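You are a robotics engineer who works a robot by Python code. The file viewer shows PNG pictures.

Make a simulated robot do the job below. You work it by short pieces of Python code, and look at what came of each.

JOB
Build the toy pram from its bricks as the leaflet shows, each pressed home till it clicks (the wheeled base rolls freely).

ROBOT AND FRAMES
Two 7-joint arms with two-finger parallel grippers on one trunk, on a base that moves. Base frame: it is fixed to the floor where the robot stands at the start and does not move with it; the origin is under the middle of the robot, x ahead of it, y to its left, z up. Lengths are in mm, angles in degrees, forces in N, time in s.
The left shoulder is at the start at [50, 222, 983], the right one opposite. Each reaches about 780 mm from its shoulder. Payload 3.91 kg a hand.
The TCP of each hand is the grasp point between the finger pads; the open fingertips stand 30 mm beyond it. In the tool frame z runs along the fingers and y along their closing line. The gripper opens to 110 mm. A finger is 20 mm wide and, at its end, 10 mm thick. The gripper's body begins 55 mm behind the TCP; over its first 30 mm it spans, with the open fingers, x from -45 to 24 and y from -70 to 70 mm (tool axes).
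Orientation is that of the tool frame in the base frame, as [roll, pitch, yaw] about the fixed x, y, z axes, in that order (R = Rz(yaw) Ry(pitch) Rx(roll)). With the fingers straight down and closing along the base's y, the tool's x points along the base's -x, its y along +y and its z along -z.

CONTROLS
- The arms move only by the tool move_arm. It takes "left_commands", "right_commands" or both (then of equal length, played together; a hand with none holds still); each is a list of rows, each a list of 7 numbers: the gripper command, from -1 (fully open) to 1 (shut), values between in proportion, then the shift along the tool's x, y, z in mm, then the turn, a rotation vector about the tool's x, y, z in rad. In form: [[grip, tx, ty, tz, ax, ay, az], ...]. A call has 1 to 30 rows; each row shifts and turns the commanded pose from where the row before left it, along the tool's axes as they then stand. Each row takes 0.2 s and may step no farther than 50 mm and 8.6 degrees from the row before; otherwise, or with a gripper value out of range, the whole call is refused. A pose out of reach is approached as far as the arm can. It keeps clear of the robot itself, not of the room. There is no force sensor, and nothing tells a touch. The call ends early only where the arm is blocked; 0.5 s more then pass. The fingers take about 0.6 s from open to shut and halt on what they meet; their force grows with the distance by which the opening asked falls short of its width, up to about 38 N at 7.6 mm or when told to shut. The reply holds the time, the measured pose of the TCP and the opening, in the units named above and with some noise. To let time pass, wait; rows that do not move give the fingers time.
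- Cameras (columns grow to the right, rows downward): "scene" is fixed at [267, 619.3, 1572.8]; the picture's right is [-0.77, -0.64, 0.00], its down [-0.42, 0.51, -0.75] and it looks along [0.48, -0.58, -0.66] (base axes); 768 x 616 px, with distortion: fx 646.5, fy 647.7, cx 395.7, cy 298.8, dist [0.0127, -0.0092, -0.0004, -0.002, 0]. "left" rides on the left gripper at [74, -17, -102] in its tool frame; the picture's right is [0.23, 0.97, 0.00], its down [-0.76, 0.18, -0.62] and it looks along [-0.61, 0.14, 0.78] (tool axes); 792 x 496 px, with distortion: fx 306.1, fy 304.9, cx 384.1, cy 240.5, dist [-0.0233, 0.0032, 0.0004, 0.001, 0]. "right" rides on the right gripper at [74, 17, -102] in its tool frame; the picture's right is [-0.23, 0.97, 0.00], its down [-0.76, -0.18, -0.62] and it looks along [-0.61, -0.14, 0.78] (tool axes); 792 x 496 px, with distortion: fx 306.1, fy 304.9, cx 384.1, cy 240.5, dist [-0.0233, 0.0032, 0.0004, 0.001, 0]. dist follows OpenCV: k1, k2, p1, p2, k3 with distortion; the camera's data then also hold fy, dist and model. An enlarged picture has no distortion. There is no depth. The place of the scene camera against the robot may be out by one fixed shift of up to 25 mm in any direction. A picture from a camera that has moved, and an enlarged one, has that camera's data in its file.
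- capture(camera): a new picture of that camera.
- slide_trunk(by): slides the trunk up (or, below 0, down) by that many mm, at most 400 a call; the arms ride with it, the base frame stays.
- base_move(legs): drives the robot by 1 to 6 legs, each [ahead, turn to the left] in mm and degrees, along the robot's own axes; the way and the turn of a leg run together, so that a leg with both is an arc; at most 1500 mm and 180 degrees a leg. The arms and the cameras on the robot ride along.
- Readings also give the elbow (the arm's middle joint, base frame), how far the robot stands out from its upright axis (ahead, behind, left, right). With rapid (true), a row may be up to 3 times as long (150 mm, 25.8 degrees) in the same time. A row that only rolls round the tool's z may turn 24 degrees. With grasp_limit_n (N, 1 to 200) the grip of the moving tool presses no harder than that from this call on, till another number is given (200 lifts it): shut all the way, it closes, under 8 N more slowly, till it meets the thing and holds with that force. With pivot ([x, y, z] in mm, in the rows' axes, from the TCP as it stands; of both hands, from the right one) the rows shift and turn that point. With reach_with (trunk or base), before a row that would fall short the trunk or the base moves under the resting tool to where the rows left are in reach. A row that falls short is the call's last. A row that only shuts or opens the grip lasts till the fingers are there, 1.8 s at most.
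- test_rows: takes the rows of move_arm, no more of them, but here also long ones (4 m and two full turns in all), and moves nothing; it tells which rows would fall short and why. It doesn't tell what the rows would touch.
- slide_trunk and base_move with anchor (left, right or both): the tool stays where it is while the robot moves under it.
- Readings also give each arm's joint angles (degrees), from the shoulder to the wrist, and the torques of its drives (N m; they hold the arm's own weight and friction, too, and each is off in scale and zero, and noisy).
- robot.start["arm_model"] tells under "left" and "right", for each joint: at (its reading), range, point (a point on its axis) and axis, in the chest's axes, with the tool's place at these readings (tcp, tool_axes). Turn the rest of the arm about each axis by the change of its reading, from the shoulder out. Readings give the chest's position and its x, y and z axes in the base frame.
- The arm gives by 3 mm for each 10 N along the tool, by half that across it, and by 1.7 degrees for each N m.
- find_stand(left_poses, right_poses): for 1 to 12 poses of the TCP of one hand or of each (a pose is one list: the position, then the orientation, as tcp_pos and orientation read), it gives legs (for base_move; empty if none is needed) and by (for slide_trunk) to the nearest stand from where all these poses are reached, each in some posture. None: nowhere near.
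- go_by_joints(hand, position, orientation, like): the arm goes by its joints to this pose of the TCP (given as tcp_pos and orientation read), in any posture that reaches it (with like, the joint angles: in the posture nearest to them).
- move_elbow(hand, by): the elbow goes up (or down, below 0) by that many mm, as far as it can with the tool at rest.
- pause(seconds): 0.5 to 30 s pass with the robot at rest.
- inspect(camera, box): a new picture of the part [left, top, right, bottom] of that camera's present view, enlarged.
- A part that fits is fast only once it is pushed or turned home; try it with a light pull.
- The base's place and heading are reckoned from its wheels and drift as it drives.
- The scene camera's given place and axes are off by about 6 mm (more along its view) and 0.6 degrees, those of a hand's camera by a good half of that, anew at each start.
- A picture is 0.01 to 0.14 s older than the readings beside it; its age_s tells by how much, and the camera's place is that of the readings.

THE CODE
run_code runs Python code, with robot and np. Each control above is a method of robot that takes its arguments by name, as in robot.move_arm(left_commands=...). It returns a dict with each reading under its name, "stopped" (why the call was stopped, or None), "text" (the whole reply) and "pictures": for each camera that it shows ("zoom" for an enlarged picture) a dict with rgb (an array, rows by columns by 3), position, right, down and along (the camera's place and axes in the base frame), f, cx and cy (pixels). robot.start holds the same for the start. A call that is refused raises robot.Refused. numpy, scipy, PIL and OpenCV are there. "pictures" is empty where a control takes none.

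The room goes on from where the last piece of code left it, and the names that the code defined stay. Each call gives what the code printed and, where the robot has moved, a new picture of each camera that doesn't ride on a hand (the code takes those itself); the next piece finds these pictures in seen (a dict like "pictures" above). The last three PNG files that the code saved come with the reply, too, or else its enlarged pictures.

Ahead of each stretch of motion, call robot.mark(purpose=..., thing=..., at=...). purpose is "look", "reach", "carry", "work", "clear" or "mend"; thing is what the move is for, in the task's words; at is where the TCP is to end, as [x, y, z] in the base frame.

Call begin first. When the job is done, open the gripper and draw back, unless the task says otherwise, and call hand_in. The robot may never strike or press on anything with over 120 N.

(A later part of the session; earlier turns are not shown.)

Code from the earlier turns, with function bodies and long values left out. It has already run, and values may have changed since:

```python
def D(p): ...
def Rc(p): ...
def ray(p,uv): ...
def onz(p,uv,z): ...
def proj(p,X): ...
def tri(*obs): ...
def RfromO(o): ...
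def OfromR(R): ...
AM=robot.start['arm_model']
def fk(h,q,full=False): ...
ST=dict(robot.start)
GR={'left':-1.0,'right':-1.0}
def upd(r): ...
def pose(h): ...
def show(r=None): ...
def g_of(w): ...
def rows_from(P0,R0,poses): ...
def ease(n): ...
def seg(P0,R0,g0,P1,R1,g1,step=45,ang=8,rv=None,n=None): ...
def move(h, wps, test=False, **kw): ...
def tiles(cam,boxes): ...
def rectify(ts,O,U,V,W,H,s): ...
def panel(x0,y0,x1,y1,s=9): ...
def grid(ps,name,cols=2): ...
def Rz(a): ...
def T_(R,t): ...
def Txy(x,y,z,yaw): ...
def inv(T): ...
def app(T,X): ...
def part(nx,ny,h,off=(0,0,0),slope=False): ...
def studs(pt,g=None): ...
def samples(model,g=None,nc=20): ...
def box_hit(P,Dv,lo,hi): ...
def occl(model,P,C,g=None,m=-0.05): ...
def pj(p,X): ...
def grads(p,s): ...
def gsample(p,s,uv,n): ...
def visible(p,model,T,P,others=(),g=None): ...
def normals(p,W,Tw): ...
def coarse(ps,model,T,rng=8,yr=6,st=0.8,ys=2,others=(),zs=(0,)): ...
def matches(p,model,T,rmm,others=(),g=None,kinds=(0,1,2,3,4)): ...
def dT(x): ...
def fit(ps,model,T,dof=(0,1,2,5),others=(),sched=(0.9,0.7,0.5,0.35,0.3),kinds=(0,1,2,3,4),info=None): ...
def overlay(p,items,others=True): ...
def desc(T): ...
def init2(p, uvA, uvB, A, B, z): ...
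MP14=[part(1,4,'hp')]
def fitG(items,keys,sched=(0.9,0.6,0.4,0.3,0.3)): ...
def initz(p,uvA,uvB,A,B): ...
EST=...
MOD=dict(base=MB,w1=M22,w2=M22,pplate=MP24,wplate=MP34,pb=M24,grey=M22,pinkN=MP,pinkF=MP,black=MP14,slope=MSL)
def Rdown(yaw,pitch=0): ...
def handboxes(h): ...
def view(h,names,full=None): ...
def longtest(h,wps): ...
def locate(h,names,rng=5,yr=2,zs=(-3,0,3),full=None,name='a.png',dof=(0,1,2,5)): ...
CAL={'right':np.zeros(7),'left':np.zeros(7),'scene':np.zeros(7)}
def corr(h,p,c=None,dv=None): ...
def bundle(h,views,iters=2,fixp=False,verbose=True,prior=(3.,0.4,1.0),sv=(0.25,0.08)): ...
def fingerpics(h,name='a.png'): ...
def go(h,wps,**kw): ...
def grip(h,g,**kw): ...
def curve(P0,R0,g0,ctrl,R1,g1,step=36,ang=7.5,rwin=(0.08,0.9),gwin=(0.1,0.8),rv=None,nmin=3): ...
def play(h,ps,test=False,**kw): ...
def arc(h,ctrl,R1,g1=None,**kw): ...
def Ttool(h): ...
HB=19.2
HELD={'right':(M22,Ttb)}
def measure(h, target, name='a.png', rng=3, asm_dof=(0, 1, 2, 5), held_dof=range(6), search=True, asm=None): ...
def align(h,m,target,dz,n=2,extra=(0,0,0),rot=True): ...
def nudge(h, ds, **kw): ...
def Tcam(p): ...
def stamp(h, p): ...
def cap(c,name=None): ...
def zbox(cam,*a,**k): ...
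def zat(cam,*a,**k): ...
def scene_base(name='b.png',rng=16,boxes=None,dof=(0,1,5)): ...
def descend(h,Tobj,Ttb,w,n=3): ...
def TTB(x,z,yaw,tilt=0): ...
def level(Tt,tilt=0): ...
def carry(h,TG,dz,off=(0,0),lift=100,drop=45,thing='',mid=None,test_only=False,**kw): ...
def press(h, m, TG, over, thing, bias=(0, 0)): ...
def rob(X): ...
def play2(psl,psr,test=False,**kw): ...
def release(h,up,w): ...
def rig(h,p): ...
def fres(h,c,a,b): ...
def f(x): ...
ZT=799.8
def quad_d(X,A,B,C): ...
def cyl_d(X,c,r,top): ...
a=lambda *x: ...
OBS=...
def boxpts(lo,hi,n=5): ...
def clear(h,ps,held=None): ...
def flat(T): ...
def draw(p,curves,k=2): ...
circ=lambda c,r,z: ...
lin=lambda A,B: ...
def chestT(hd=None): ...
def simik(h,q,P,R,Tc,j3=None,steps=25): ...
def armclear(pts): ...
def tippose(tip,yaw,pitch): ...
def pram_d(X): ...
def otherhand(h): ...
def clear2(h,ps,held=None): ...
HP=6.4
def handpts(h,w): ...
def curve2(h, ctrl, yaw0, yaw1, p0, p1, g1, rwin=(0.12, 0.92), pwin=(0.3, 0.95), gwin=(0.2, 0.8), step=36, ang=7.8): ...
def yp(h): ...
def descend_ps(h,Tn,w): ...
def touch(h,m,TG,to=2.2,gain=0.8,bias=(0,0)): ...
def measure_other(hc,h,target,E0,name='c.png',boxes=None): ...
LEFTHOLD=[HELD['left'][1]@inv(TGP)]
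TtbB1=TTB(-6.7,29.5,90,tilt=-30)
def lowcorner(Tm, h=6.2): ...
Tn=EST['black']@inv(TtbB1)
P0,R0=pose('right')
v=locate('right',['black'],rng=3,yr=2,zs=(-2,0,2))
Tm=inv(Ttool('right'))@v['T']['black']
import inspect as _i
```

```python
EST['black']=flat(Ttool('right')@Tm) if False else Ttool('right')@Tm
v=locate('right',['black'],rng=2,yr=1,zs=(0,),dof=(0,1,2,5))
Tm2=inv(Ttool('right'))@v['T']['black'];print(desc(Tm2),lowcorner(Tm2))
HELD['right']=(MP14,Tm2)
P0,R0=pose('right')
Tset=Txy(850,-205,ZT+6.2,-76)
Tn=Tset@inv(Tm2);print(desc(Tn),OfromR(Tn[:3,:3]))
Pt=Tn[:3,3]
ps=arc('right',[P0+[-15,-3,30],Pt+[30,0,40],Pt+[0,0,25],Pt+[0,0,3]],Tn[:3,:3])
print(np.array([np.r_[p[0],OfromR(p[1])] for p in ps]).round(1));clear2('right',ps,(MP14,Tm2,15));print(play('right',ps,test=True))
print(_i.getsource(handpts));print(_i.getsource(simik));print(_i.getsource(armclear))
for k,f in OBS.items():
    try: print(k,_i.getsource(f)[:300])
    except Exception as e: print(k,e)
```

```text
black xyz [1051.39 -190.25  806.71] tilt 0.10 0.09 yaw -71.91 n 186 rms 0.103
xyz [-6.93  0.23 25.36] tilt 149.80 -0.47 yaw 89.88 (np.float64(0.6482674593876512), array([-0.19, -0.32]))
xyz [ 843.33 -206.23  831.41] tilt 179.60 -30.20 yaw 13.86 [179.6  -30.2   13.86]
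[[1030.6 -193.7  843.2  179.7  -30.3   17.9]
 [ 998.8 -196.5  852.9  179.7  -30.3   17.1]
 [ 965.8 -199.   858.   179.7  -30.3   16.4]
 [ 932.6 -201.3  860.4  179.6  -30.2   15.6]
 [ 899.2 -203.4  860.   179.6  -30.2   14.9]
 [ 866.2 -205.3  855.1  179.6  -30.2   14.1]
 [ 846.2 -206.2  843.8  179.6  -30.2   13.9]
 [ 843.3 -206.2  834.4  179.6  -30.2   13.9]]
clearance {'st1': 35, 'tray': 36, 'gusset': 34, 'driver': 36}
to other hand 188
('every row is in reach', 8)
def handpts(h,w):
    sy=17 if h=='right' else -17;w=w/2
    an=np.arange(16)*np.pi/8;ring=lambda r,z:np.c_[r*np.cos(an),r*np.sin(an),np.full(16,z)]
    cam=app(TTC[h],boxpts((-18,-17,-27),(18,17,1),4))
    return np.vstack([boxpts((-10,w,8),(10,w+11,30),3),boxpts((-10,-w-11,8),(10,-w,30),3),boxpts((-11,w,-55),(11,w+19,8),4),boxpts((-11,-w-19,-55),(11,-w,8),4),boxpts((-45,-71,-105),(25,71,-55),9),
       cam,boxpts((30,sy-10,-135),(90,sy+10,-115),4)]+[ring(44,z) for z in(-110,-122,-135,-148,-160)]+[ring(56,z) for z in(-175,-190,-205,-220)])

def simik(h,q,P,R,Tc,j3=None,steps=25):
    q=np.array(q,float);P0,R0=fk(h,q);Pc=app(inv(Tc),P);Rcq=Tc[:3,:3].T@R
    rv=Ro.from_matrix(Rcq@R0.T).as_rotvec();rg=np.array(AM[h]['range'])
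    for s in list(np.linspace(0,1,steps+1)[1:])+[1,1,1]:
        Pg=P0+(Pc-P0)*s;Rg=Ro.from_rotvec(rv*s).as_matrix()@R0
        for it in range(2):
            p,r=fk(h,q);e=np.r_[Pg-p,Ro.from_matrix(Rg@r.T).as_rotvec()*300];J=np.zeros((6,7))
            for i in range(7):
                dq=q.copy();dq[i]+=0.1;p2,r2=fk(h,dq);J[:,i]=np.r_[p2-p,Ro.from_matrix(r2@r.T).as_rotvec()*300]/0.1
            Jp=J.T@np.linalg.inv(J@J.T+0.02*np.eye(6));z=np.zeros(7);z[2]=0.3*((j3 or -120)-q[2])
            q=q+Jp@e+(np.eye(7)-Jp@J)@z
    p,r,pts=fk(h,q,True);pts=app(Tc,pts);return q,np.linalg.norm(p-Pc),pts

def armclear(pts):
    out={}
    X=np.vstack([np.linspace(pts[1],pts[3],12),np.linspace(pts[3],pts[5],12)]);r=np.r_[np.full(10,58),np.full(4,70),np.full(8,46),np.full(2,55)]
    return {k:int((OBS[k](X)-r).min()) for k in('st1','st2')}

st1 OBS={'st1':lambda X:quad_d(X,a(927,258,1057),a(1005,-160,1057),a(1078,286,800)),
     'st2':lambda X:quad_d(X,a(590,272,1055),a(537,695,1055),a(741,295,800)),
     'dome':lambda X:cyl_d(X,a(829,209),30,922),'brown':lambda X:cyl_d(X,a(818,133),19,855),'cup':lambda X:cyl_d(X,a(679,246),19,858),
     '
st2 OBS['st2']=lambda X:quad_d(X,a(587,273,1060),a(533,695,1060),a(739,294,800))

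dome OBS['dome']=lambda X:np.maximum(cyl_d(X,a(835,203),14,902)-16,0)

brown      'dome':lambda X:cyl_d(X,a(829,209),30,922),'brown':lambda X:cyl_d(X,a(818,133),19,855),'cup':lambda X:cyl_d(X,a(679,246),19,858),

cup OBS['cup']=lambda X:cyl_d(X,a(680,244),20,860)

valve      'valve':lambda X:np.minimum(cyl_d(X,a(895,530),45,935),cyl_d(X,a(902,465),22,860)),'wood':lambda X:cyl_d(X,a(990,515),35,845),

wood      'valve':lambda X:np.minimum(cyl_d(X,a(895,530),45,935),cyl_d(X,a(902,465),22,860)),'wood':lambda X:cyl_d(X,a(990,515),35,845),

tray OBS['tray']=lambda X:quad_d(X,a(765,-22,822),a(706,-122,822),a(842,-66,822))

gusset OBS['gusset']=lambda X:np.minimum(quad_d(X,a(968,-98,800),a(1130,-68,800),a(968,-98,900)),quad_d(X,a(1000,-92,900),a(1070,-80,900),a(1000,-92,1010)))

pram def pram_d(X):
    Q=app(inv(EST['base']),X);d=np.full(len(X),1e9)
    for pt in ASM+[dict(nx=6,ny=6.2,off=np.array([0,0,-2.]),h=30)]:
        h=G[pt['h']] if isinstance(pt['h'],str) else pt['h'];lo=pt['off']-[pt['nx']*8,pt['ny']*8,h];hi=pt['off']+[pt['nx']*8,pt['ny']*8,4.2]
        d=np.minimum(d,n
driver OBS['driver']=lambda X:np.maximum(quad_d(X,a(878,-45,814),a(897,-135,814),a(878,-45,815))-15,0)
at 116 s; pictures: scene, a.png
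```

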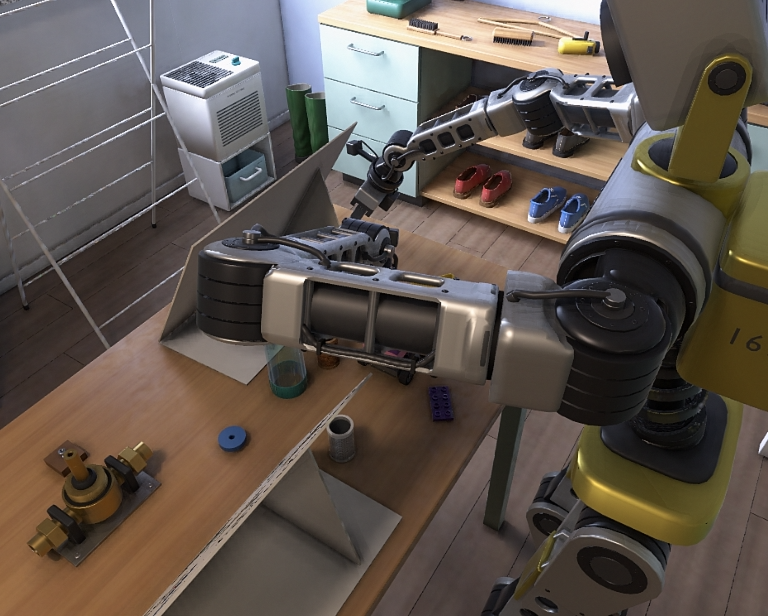

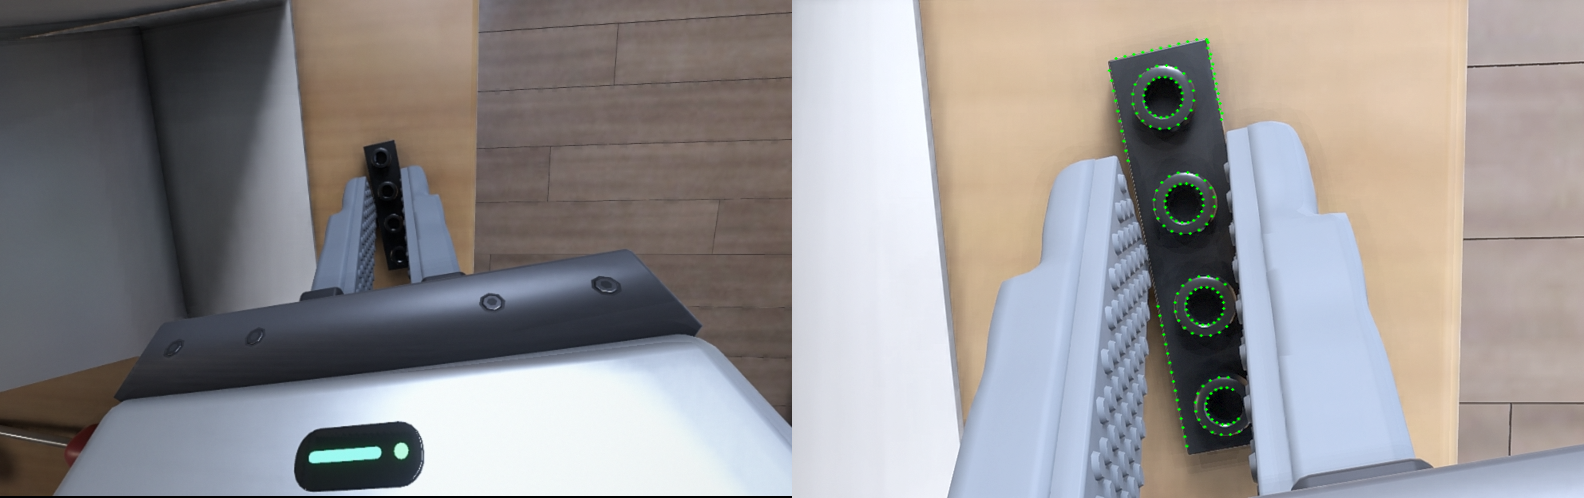

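```python
TtbB2=TTB(7,29.5,0,tilt=32);print(desc(TtbB2),lowcorner(TtbB2) )
def lowc(T,h=6.2):
    C=app(inv(T),np.array([[10,0,30.],[-10,0,30.]]));return C+[0,0,h]
print(lowc(TtbB2))
for yaw in(-76,):
    Tset=Txy(850,-205,ZT+6.2,yaw)
    for ty in(0,180):
        T2=Tset@inv(TTB(7,29.5,ty,tilt=32));print(ty,desc(T2),OfromR(T2[:3,:3]))
T2=Tset@inv(TtbB2)
ps2=seg(Pt+[0,0,40],Tn[:3,:3],g_of(30),T2[:3,3]+[0,0,40],T2[:3,:3],g_of(80))+[(T2[:3,3],T2[:3,:3],g_of(80))]
clear2('right',ps2);print('lowest hand pt', (handpts('right',80)@T2[:3,:3].T+T2[:3,3])[:,2].min())
Tc=chestT();q=ST['right_joint angles']
for P,R,g in ps+ps2:
    q,e,pts=simik('right',q,P,R,Tc,j3=q[2],steps=3);print(q.round(0),round(e,1),armclear(pts))
TGb=Txy(-56,0,3*HB+HP,180);T3=EST['base']@TGb@inv(TtbB2);print(desc(T3),OfromR(T3[:3,:3]))
q,e,pts=simik('right',q,T3[:3,3],T3[:3,:3],Tc,j3=q[2]);print(q.round(0),e,AM['right']['range'])
```

```text
xyz [ 5.67  0.   25.87] tilt 180.00 32.00 yaw 0.00 (np.float64(0.40080735766795517), array([1.48, 0.  ]))
[[  1.48   0.     0.4 ]
 [-15.48  -0.    11.  ]]
0 xyz [ 852.15 -213.63  830.94] tilt 180.00 32.00 yaw -76.00 [180.  32. -76.]
180 xyz [ 847.85 -196.37  830.94] tilt 180.00 32.00 yaw 104.00 [180.  32. 104.]
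clearance {'tray': 39, 'driver': 27}
to other hand 175
lowest hand pt 800.200807357668
[  74.   37. -109.   52.  -90.   30.   13.] 0.0 {'st1': 48, 'st2': 451}
[  76.   45. -110.   67. -105.   31.   29.] 0.0 {'st1': 68, 'st2': 451}
[  77.   51. -110.   79. -116.   33.   40.] 0.0 {'st1': 95, 'st2': 451}
[  76.   56. -110.   89. -125.   35.   50.] 0.0 {'st1': 125, 'st2': 451}
[  75.   60. -110.   97. -133.   38.   57.] 0.0 {'st1': 156, 'st2': 451}
[  73.   64. -110.  104. -141.   40.   64.] 0.0 {'st1': 189, 'st2': 451}
[  70.   65. -110.  107. -146.   40.   69.] 0.0 {'st1': 210, 'st2': 451}
[  68.   65. -110.  106. -148.   40.   71.] 0.0 {'st1': 214, 'st2': 451}
[  74.   68. -110.  111. -139.   44.   67.] 0.0 {'st1': 204, 'st2': 451}
[  76.   67. -110.  109. -132.   45.   68.] 0.0 {'st1': 193, 'st2': 451}
[  77.   66. -109.  107. -124.   46.   69.] 0.0 {'st1': 182, 'st2': 451}
[  78.   65. -109.  105. -117.   47.   70.] 0.0 {'st1': 171, 'st2': 451}
[  78.   65. -109.  102. -110.   48.   71.] 0.0 {'st1': 162, 'st2': 451}
[  79.   64. -109.   99. -103.   49.   72.] 0.0 {'st1': 153, 'st2': 451}
[  79.   63. -109.   96.  -96.   50.   73.] 0.0 {'st1': 145, 'st2': 451}
[  79.   62. -108.   94.  -90.   51.   73.] 0.0 {'st1': 139, 'st2': 451}
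[  79.   62. -108.   90.  -83.   52.   74.] 0.0 {'st1': 134, 'st2': 451}
[  79.   61. -108.   87.  -77.   53.   75.] 0.0 {'st1': 132, 'st2': 451}
[  78.   61. -108.   84.  -71.   54.   76.] 0.0 {'st1': 131, 'st2': 451}
[  77.   60. -108.   81.  -66.   55.   78.] 0.0 {'st1': 133, 'st2': 451}
[  77.   60. -107.   78.  -60.   57.   79.] 0.0 {'st1': 136, 'st2': 451}
[  76.   59. -107.   76.  -55.   58.   81.] 0.0 {'st1': 141, 'st2': 451}
[  75.   59. -107.   74.  -52.   58.   82.] 0.0 {'st1': 145, 'st2': 451}
[  70.   55. -107.   68.  -49.   56.   77.] 0.0 {'st1': 153, 'st2': 451}
xyz [748.95 -10.92 921.78] tilt -180.00 32.00 yaw -81.49 [-180.     32.    -81.49]
[  80.   50. -107.  112.  -88.   41.  146.] 0.00025978319641924955 [[-66.0, 170.0], [-23.0, 147.0], [-147.0, 147.0], [2.0, 144.0], [-164.0, 164.0], [-115.0, 115.0], [-172.0, 172.0]]
at 116 s; pictures: none, as the robot has not moved
```

```python
P0,R0=pose('right');Pt=np.array([843.3,-206.2,832.0])
ps=arc('right',[P0+[-15,-3,30],Pt+[30,0,40],Pt+[0,0,25],Pt],Tn[:3,:3])
robot.mark(purpose='carry',thing='black 1x4 plate',at=[float(x) for x in Pt])
play('right',ps)
EST['black']=Ttool('right')@Tm2
v=locate('right',['black'],rng=2,yr=1,zs=(0,),dof=range(6))
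print(desc(inv(Ttool('right'))@v['T']['black']));show()
```

```text
right at [ 842.4 -204.7  832.8] err [-0.9  1.5  0.8] rot err [ 0.19 -0.06 -0.06] w 15.2 t 118.1 q [74.1, 63.4, -118.0, 106.0, -150.5, 37.9, 76.1] elb [630.1, -413.7, 1178.9] chest z 1227.4
black xyz [ 849.   -203.44  807.26] tilt -1.70 -0.09 yaw -75.88 n 196 rms 0.100
xyz [-7.09  0.25 25.44] tilt 148.00 -0.33 yaw 89.59
left [734.7, 89.6, 906.5] [180.0, -14.1, -82.2] w 62.5 q [90.9, 18.0, -117.7, 101.1, -92.2, 49.0, -9.5] elb [639.1, 373.1, 1222.7]
right [842.4, -204.7, 832.8] [179.8, -30.3, 13.7] w 15.2 q [74.1, 63.4, -118.0, 106.0, -150.5, 37.9, 76.1] elb [630.1, -413.7, 1178.9]
t 118.1 base [355.6, 27.5, 9.8] chest [356.8, 23.6, 1227.4] stopped None
at 118 s; pictures: scene, a.png
```

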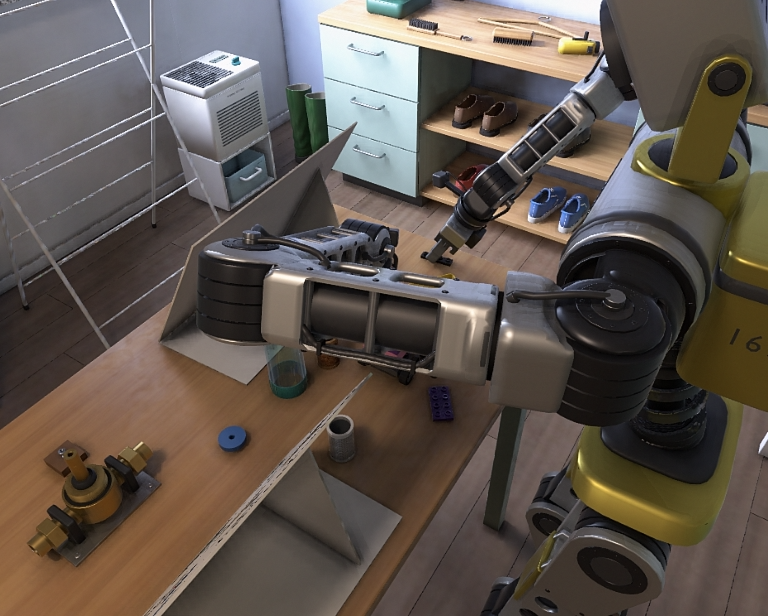

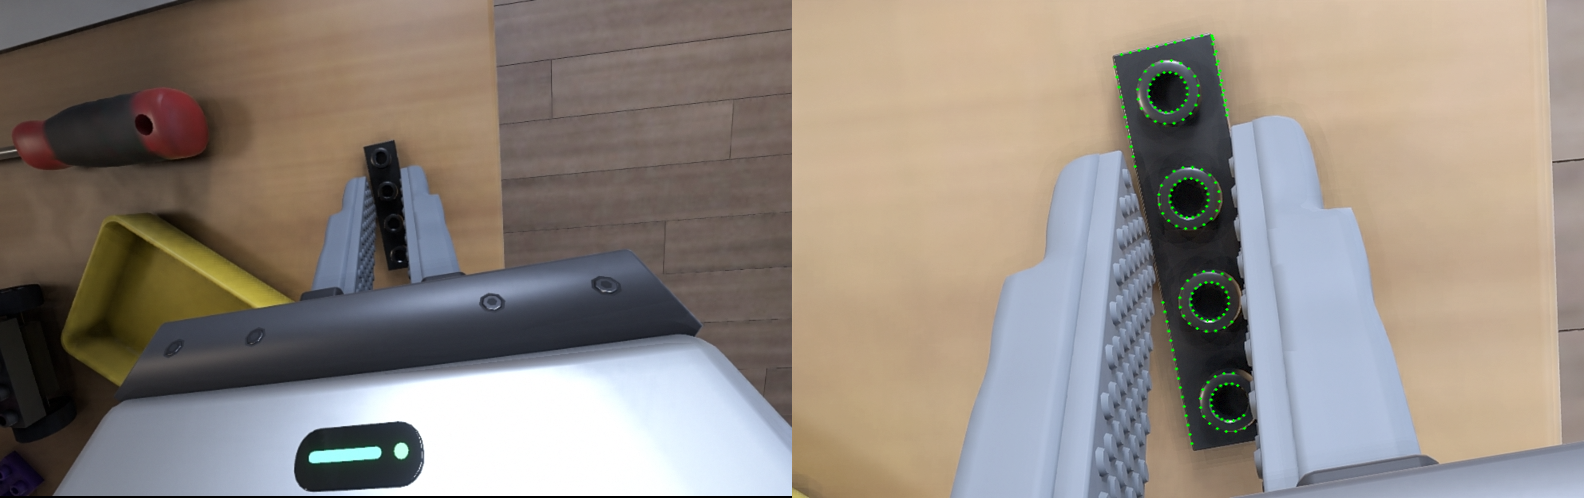

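```python
robot.mark(purpose='clear',thing='black 1x4 plate',at=[float(x) for x in pose('right')[0]+[0,0,-1]])
release('right',-0.9,44)
v=locate('right',['black'],rng=2,yr=1,zs=(0,),dof=range(6))
print(desc(inv(Ttool('right'))@v['T']['black']))
```

```text
right released [843.2, -205.8, 832.9] 44.2 None
black xyz [ 849.53 -204.33  807.47] tilt -1.40 2.04 yaw -76.09 n 283 rms 0.100
xyz [-7.22 -0.01 25.23] tilt 148.28 -2.07 yaw 90.85
at 119 s; pictures: scene, a.png
```

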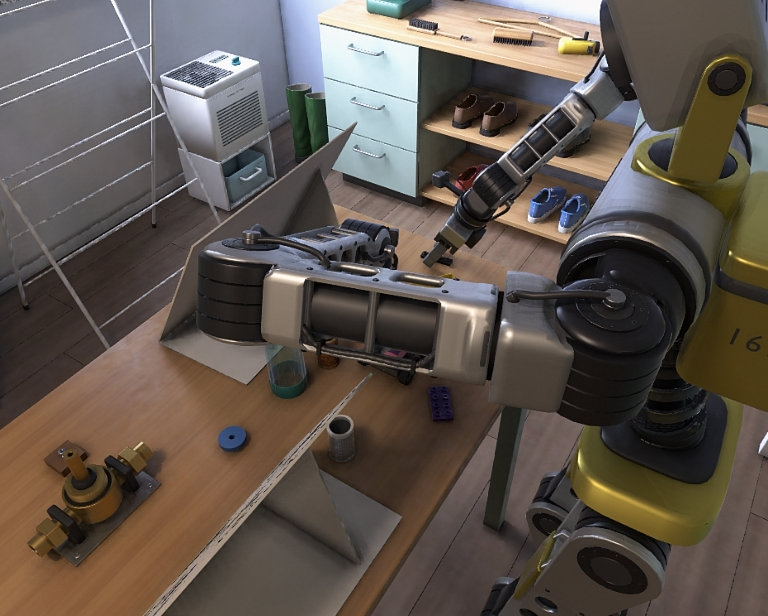

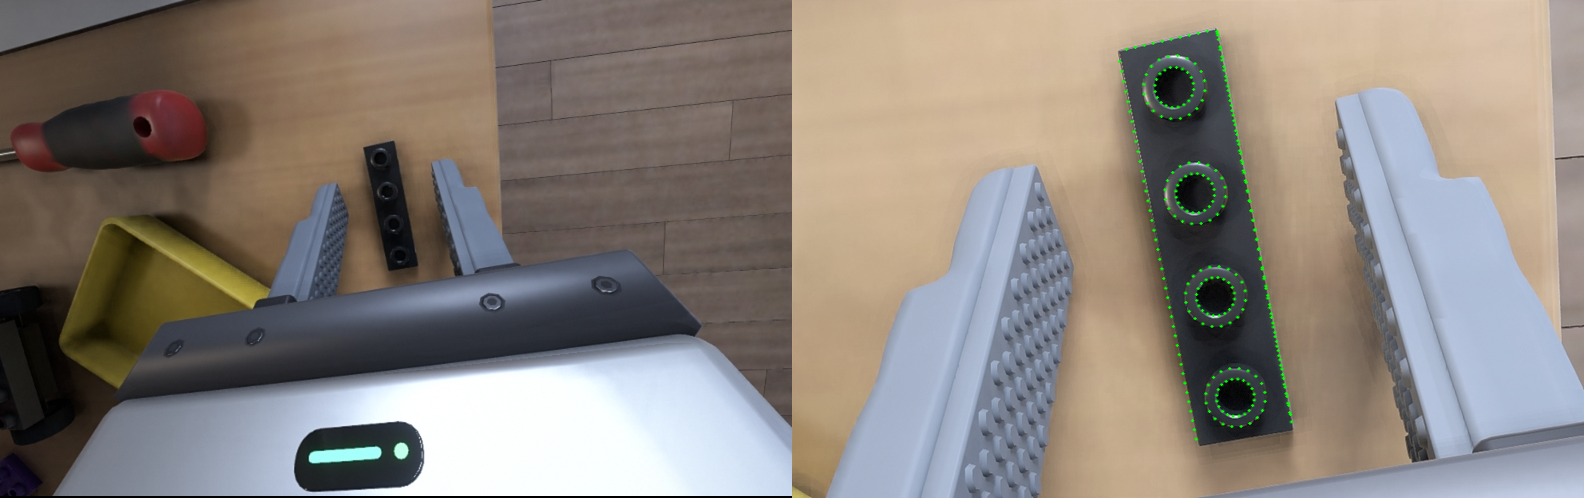

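```python
EST['black']=flat(v['T']['black']);EST['black'][2,3]=807.0
T2=EST['black']@inv(TtbB2);print(desc(T2))
P0,R0=pose('right');o0=ST['right_orientation'];Ph=T2[:3,3]+[0,0,17]
ps=curve2('right',[P0+[0,0,48],Ph+[0,0,22],Ph],o0[2],OfromR(T2[:3,:3])[2],o0[1],32,g_of(80),rwin=(0.22,0.9),pwin=(0.22,0.9),gwin=(0.25,0.8))
for P,R,g in ps:
    X=handpts('right',(1-g)*55)@R.T+P;print(P.round(1),OfromR(R).round(1),round((1-g)*55),X[:,2].min().round(1))
clear2('right',ps);t=play('right',ps,test=True);print(t)
if 'every' in t[0] and min((handpts('right',(1-g)*55)@R.T+P)[:,2].min() for P,R,g in ps[1:])>814:
    robot.mark(purpose='reach',thing='black 1x4 plate',at=[float(x) for x in T2[:3,3]])
    play('right',ps)
    v=locate('right',['black'],rng=4,yr=2,zs=(-2,0,2))
    Tm=inv(Ttool('right'))@v['T']['black'];print(desc(Tm),lowcorner(Tm))
```

```text
xyz [ 851.67 -212.97  831.94] tilt -180.00 32.00 yaw -76.09
[ 843.4 -206.   845.7] [180.  -29.4  12.4] 44 814.7
[ 843.6 -206.1  848.4] [180.  -24.9   6. ] 46 817.0
[ 843.7 -206.3  851.1] [180.  -20.5  -0.4] 49 819.5
[ 844.  -206.4  853.8] [180.  -16.1  -6.8] 52 822.2
[ 844.2 -206.7  856.4] [180.  -11.6 -13.2] 55 825.0
[ 844.6 -207.   859.1] [180.   -7.2 -19.6] 59 828.1
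[ 845.  -207.4  861.7] [180.   -2.8 -26. ] 62 831.3
[ 845.7 -207.9  864.3] [180.    1.7 -32.4] 65 834.0
[ 846.7 -208.8  866.6] [180.    6.1 -38.7] 68 835.7
[ 848.6 -210.3  866.8] [180.   10.5 -45.1] 71 835.4
[ 849.7 -211.3  864.6] [180.   15.  -51.5] 74 833.0
[ 850.4 -211.9  862. ] [180.   19.4 -57.9] 78 830.4
[ 850.9 -212.3  859.4] [180.   23.8 -64.3] 80 827.9
[ 851.3 -212.6  856.8] [180.   28.2 -70.7] 80 825.6
[ 851.5 -212.8  854.9] [180.   31.3 -75.1] 80 824.1
[ 851.7 -213.   848.9] [180.   32.  -76.1] 80 818.2
clearance {'tray': 37, 'driver': 27}
to other hand 161
('every row is in reach', 16)
right at [ 849.3 -212.   848.6] err [-2.37  0.97 -0.34] rot err [-0.23  0.12 -0.31] w 80.1 t 122.5 q [66.1, 58.4, -97.5, 72.3, -56.9, 58.5, 82.7] elb [644.9, -402.1, 1155.8] chest z 1228.1
black xyz [ 848.99 -204.83  805.09] tilt 0.00 0.00 yaw -76.15 n 273 rms 0.107
xyz [16.94 -1.52 40.68] tilt -179.98 31.80 yaw -0.28 (np.float64(18.939152877734493), array([-0.27, -1.48]))
at 123 s; pictures: scene, a.png
```

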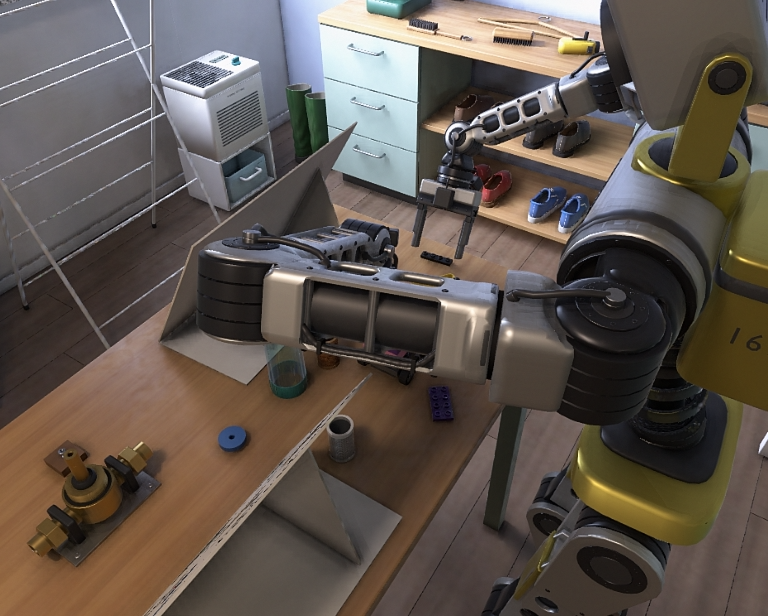

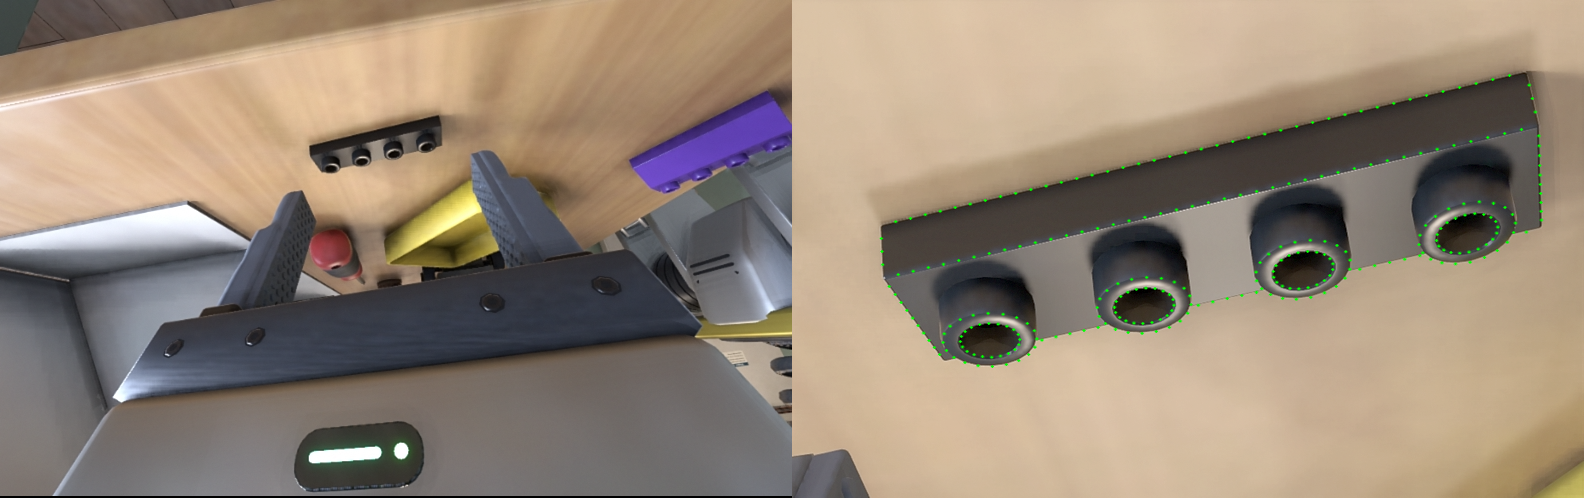

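```python
EST['black']=v['T']['black']
descend('right',EST['black'],TTB(6.8,29.2,0,tilt=32),78)
v=locate('right',['black'],rng=3,yr=1,zs=(-1,0,1))
Tm=inv(Ttool('right'))@v['T']['black'];print(desc(Tm),lowcorner(Tm))
```

```text
right at [ 851.8 -212.7  829.8] err [0.63 0.96 0.06] rot err [ 0.43 -0.07  0.25] w 77.8 t 124.0 q [63.4, 55.9, -96.6, 67.4, -55.1, 58.5, 78.4] elb [644.6, -390.6, 1145.5] chest z 1228.1
black xyz [ 848.62 -203.96  805.28] tilt 0.00 0.00 yaw -75.86 n 273 rms 0.102
xyz [ 5.33  1.02 25.66] tilt 179.80 32.40 yaw -0.06 (np.float64(0.036302238511042084), array([1.62, 1.04]))
at 124 s; pictures: scene, a.png
```

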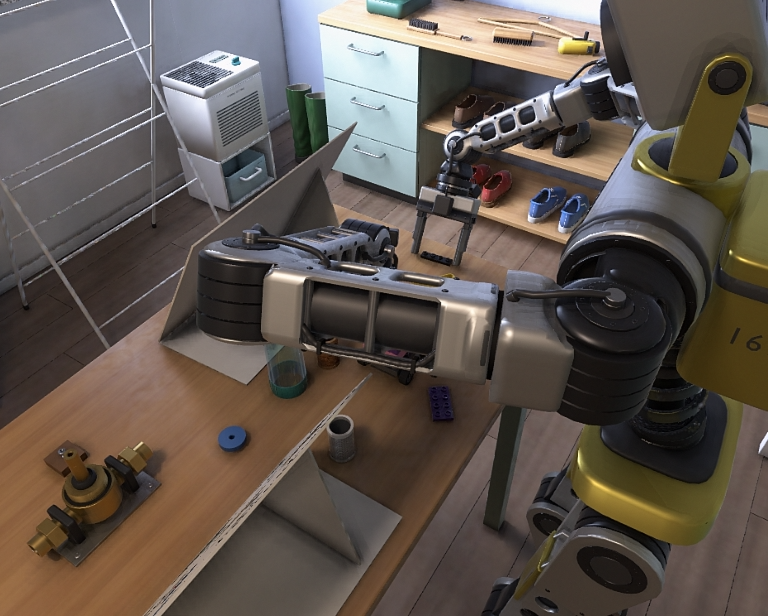

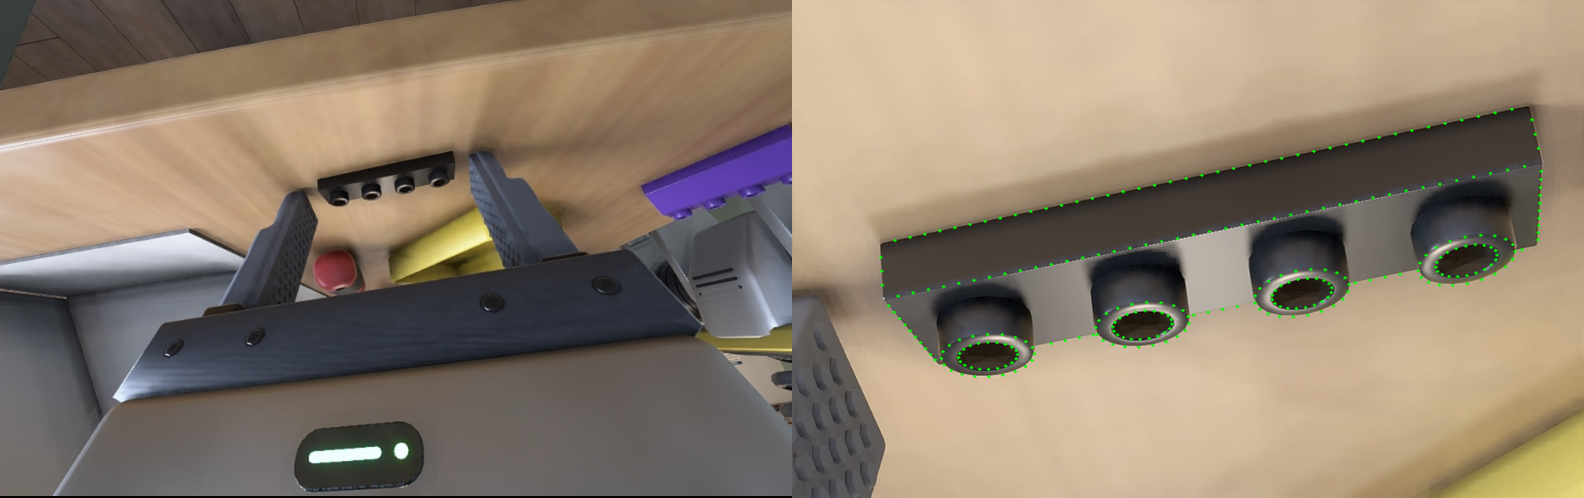

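```python
grip('right',1.0,grasp_limit_n=200)
v=locate('right',['black'],rng=3,yr=1,zs=(-1,0,1),dof=range(6))
Tm=inv(Ttool('right'))@v['T']['black'];print(desc(Tm),lowcorner(Tm))
HELD['right']=(MP14,Tm)
# the pram as the left hand sees it
print(desc(EST['base']),desc(Ttool('left')@LEFTHOLD[0]))
TGb=Txy(-56,0,3*HB+HP,180)
ps=carry('right',TGb,17,lift=130,drop=50,thing='black 1x4 plate',test_only=True)
clear2('right',ps,(MP14,Tm,62))
```

```text
right grip 63.0 [852.1, -212.6, 829.7] None
black xyz [ 849.87 -203.89  805.47] tilt 0.08 -1.40 yaw -76.15 n 253 rms 0.104
xyz [ 5.31  0.04 25.29] tilt -179.76 33.60 yaw 0.30 (np.float64(-0.3168311773830572), array([1.3 , 0.04]))
xyz [739.35  53.26 832.83] tilt 0.00 0.00 yaw 98.51 xyz [740.24  53.61 832.39] tilt -0.02 0.56 yaw 98.19
[[ 851.3  -211.04  849.06  180.     32.2   -75.9 ]
 [ 845.68 -200.06  882.03  180.     32.26  -76.12]
 [ 835.56 -180.29  909.42  180.     32.47  -76.93]
 [ 822.61 -155.02  930.42  179.99   32.68  -77.75]
 [ 808.08 -126.64  945.68  179.98   32.9   -78.56]
 [ 792.65  -96.5   955.85  179.96   33.11  -79.38]
 [ 776.7   -65.35  960.82  179.94   33.32  -80.21]
 [ 760.65  -34.01  958.67  179.92   33.53  -81.03]
 [ 750.77  -14.71  947.63  179.91   33.6   -81.29]
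 [ 749.16  -11.58  937.84  179.91   33.6   -81.29]]
('every row is in reach', 10)
clearance {'tray': 38, 'pram': 13, 'driver': 30}
to other hand 29
at 125 s; pictures: scene, a.png
```

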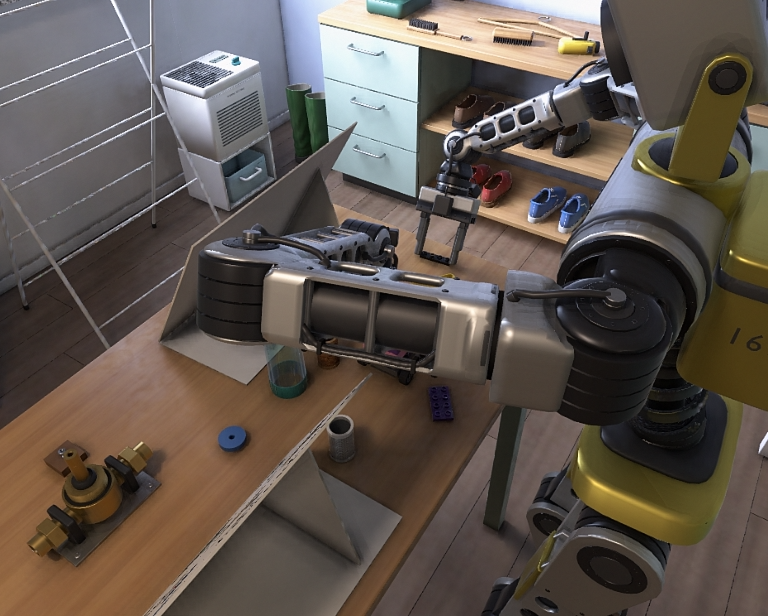

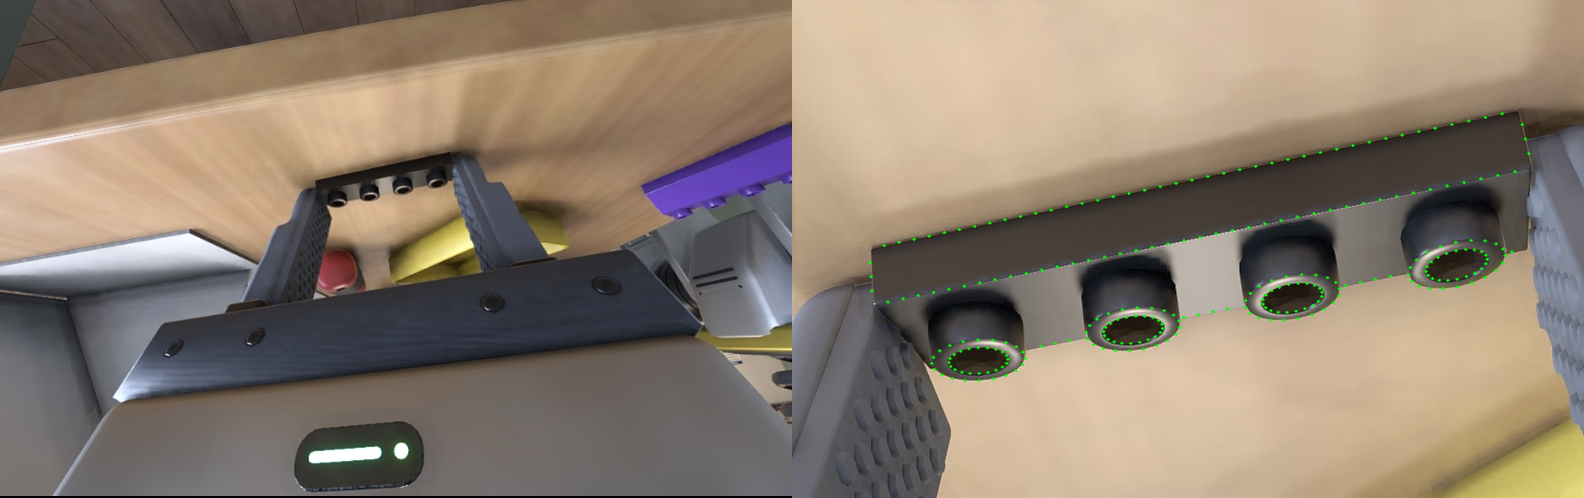

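```python
EST['black']=flat(v['T']['black'])
v=locate('right',['black'],rng=1,yr=0,zs=(0,))
Tm=inv(Ttool('right'))@v['T']['black'];print(desc(Tm),lowcorner(Tm));HELD['right']=(MP14,Tm)
EST['base']=flat(Ttool('left')@LEFTHOLD[0])
Tf=EST['base']@TGb@inv(Tm);clear2('right',[(Tf[:3,3],Tf[:3,:3],1.0)],(MP14,Tm,62))
carry('right',TGb,17,lift=130,drop=50,thing='black 1x4 plate',off=(-2,0))
m=measure('right',TGb,rng=4)
```

```text
black xyz [ 849.79 -203.6   805.38] tilt 0.00 0.00 yaw -76.00 n 252 rms 0.114
xyz [ 5.1   0.05 25.53] tilt -179.94 32.20 yaw 0.12 (np.float64(-0.1898722371384265), array([1.77, 0.05]))
clearance {'tray': 69, 'pram': 0}
to other hand 36
right at [753.4 -14.2 937.4] err [ 3.51 -1.21 -0.31] rot err [ 0.14 -0.24 -0.15] w 63.1 t 127.2 q [81.9, 51.9, -106.2, 113.7, -86.3, 42.9, 146.4] elb [679.6, -372.3, 1191.7] chest z 1228.1
held in tool xyz [ 5.22  0.11 25.49] tilt -179.32 33.28 yaw 0.67 n 256 rms 0.071
base xyz [740.21  52.52 831.94] tilt 0.00 0.00 yaw 98.27 n 1635 rms 0.155
held vs target xyz [ 2.72  3.48 17.12] tilt 0.57 -0.98 yaw -0.70
at 127 s; pictures: scene, a.png
```

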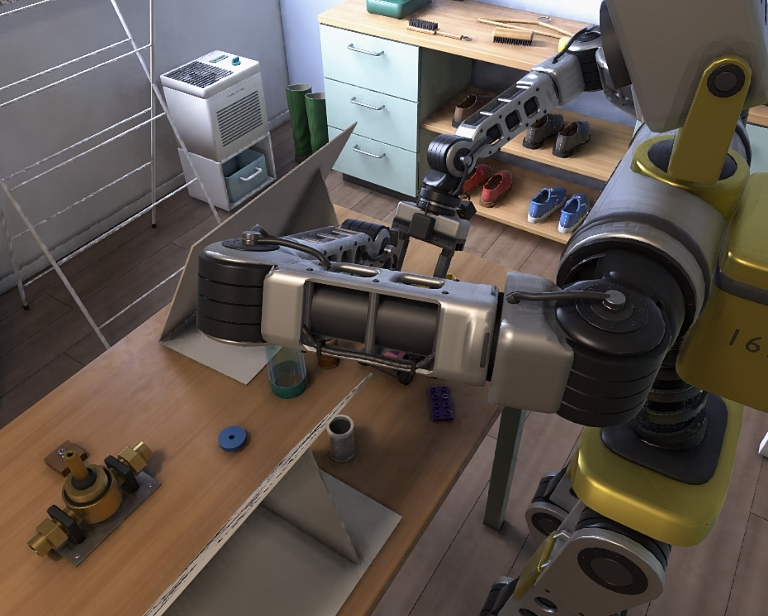

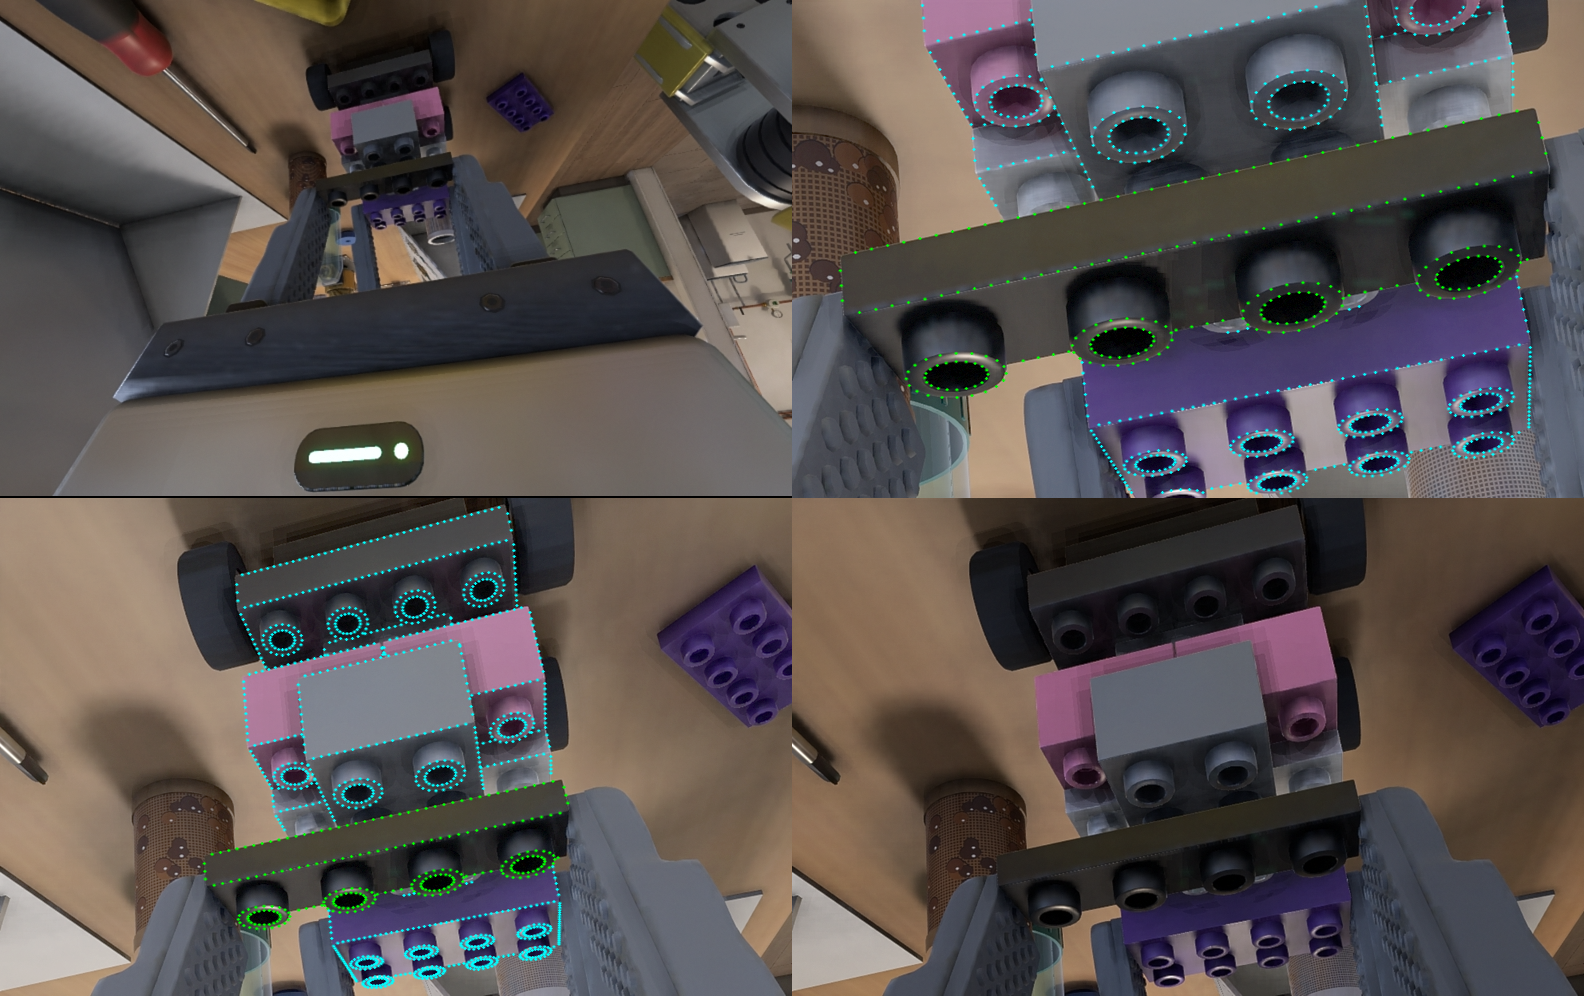

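```python
E=measure_other('left','right',TGb,m['E']);pl_=cap('left','l.png')
m6=measure('right',TGb,search=False,asm_dof=range(6),name='d.png')
```

```text
Traceback (most recent call last):
  File "code93", line 2, in <module>
    E=measure_other('left','right',TGb,m['E']);pl_=cap('left','l.png')
  File "code76", line 10, in measure_other
    Th=fit(qs[:1],model,Th,dof=(0,1,2,5),others=[(ASM,Ta)],info=i1);E=inv(Ta@target)@Th
  File "code15", line 113, in fit
    s=least_squares(f,np.zeros(len(dof)),loss='cauchy',f_scale=rmm*0.3)
  File "code15", line 112, in f
    return np.concatenate([((pj(p,app(Tx,P[m[0]]))-m[1])*m[2]).sum(1)*m[3]/m[4] for p,m in zip(ps,ms) if len(m[0])])
           ~~~~~~~~~~~~~~^^^^^^^^^^^^^^^^^^^^^^^^^^^^^^^^^^^^^^^^^^^^^^^^^^^^^^^^^^^^^^^^^^^^^^^^^^^^^^^^^^^^^^^^^^^
ValueError: need at least one array to concatenate
at 127 s; pictures: 470_zoom.png, 471_zoom.png
```

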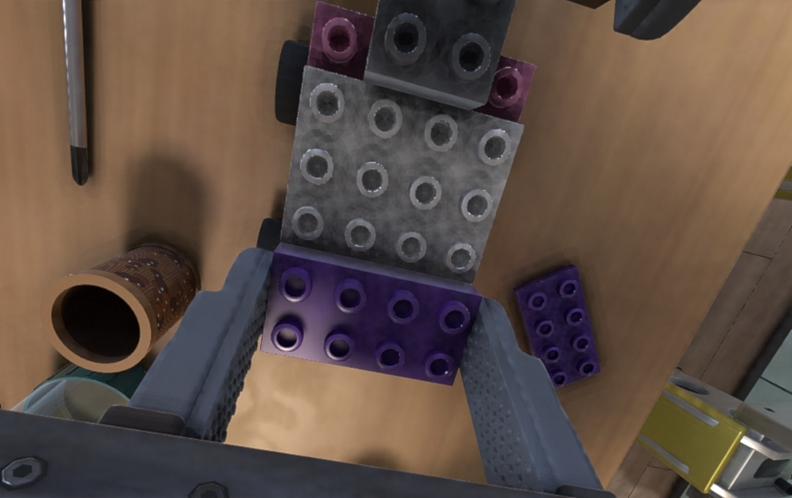

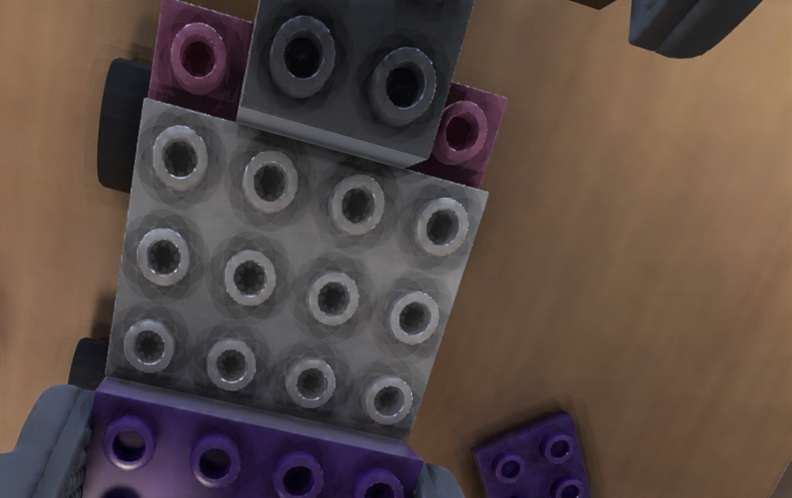

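```python
m=measure('right',TGb,search=False,asm_dof=range(6),name='d.png')
robot.mark(purpose='carry',thing='black 1x4 plate',at=[float(x) for x in (m['Ta']@TGb@inv(HELD['right'][1]))[:3,3]])
mm=dict(m);Th=m['Th'].copy()
# keep the tilt (its fit is noisy), correct place and yaw only
e=m['E'];yaw=np.degrees(np.arctan2(e[1,0],e[0,0]));mm['Th']=m['Ta']@TGb@Txy(e[0,3],e[1,3],e[2,3],yaw)
align('right',mm,TGb,6.5)
m=measure('right',TGb,rng=2,asm_dof=range(6))
```

```text
held in tool xyz [ 5.23  0.11 25.47] tilt -179.45 33.29 yaw 0.56 n 257 rms 0.071
base xyz [740.48  52.13 832.1 ] tilt -0.25 0.14 yaw 98.18 n 1667 rms 0.139
held vs target xyz [ 2.5   3.72 16.81] tilt 0.26 -0.85 yaw -0.50
right at [748.2 -12.1 927.8] err [-1.29  0.16  0.74] rot err [-0.2  -0.03  0.2 ] w 63.1 t 128.0 q [80.7, 51.2, -106.8, 113.4, -87.7, 41.8, 146.6] elb [677.3, -369.3, 1188.5] chest z 1228.1
held in tool xyz [ 5.24  0.09 25.52] tilt -179.43 33.42 yaw 0.61 n 257 rms 0.073
base xyz [739.56  51.82 832.39] tilt -0.19 0.42 yaw 98.31 n 1614 rms 0.131
held vs target xyz [-0.11 -0.53  6.61] tilt 0.31 -0.90 yaw 0.02
at 128 s; pictures: scene, d.png, a.png
```

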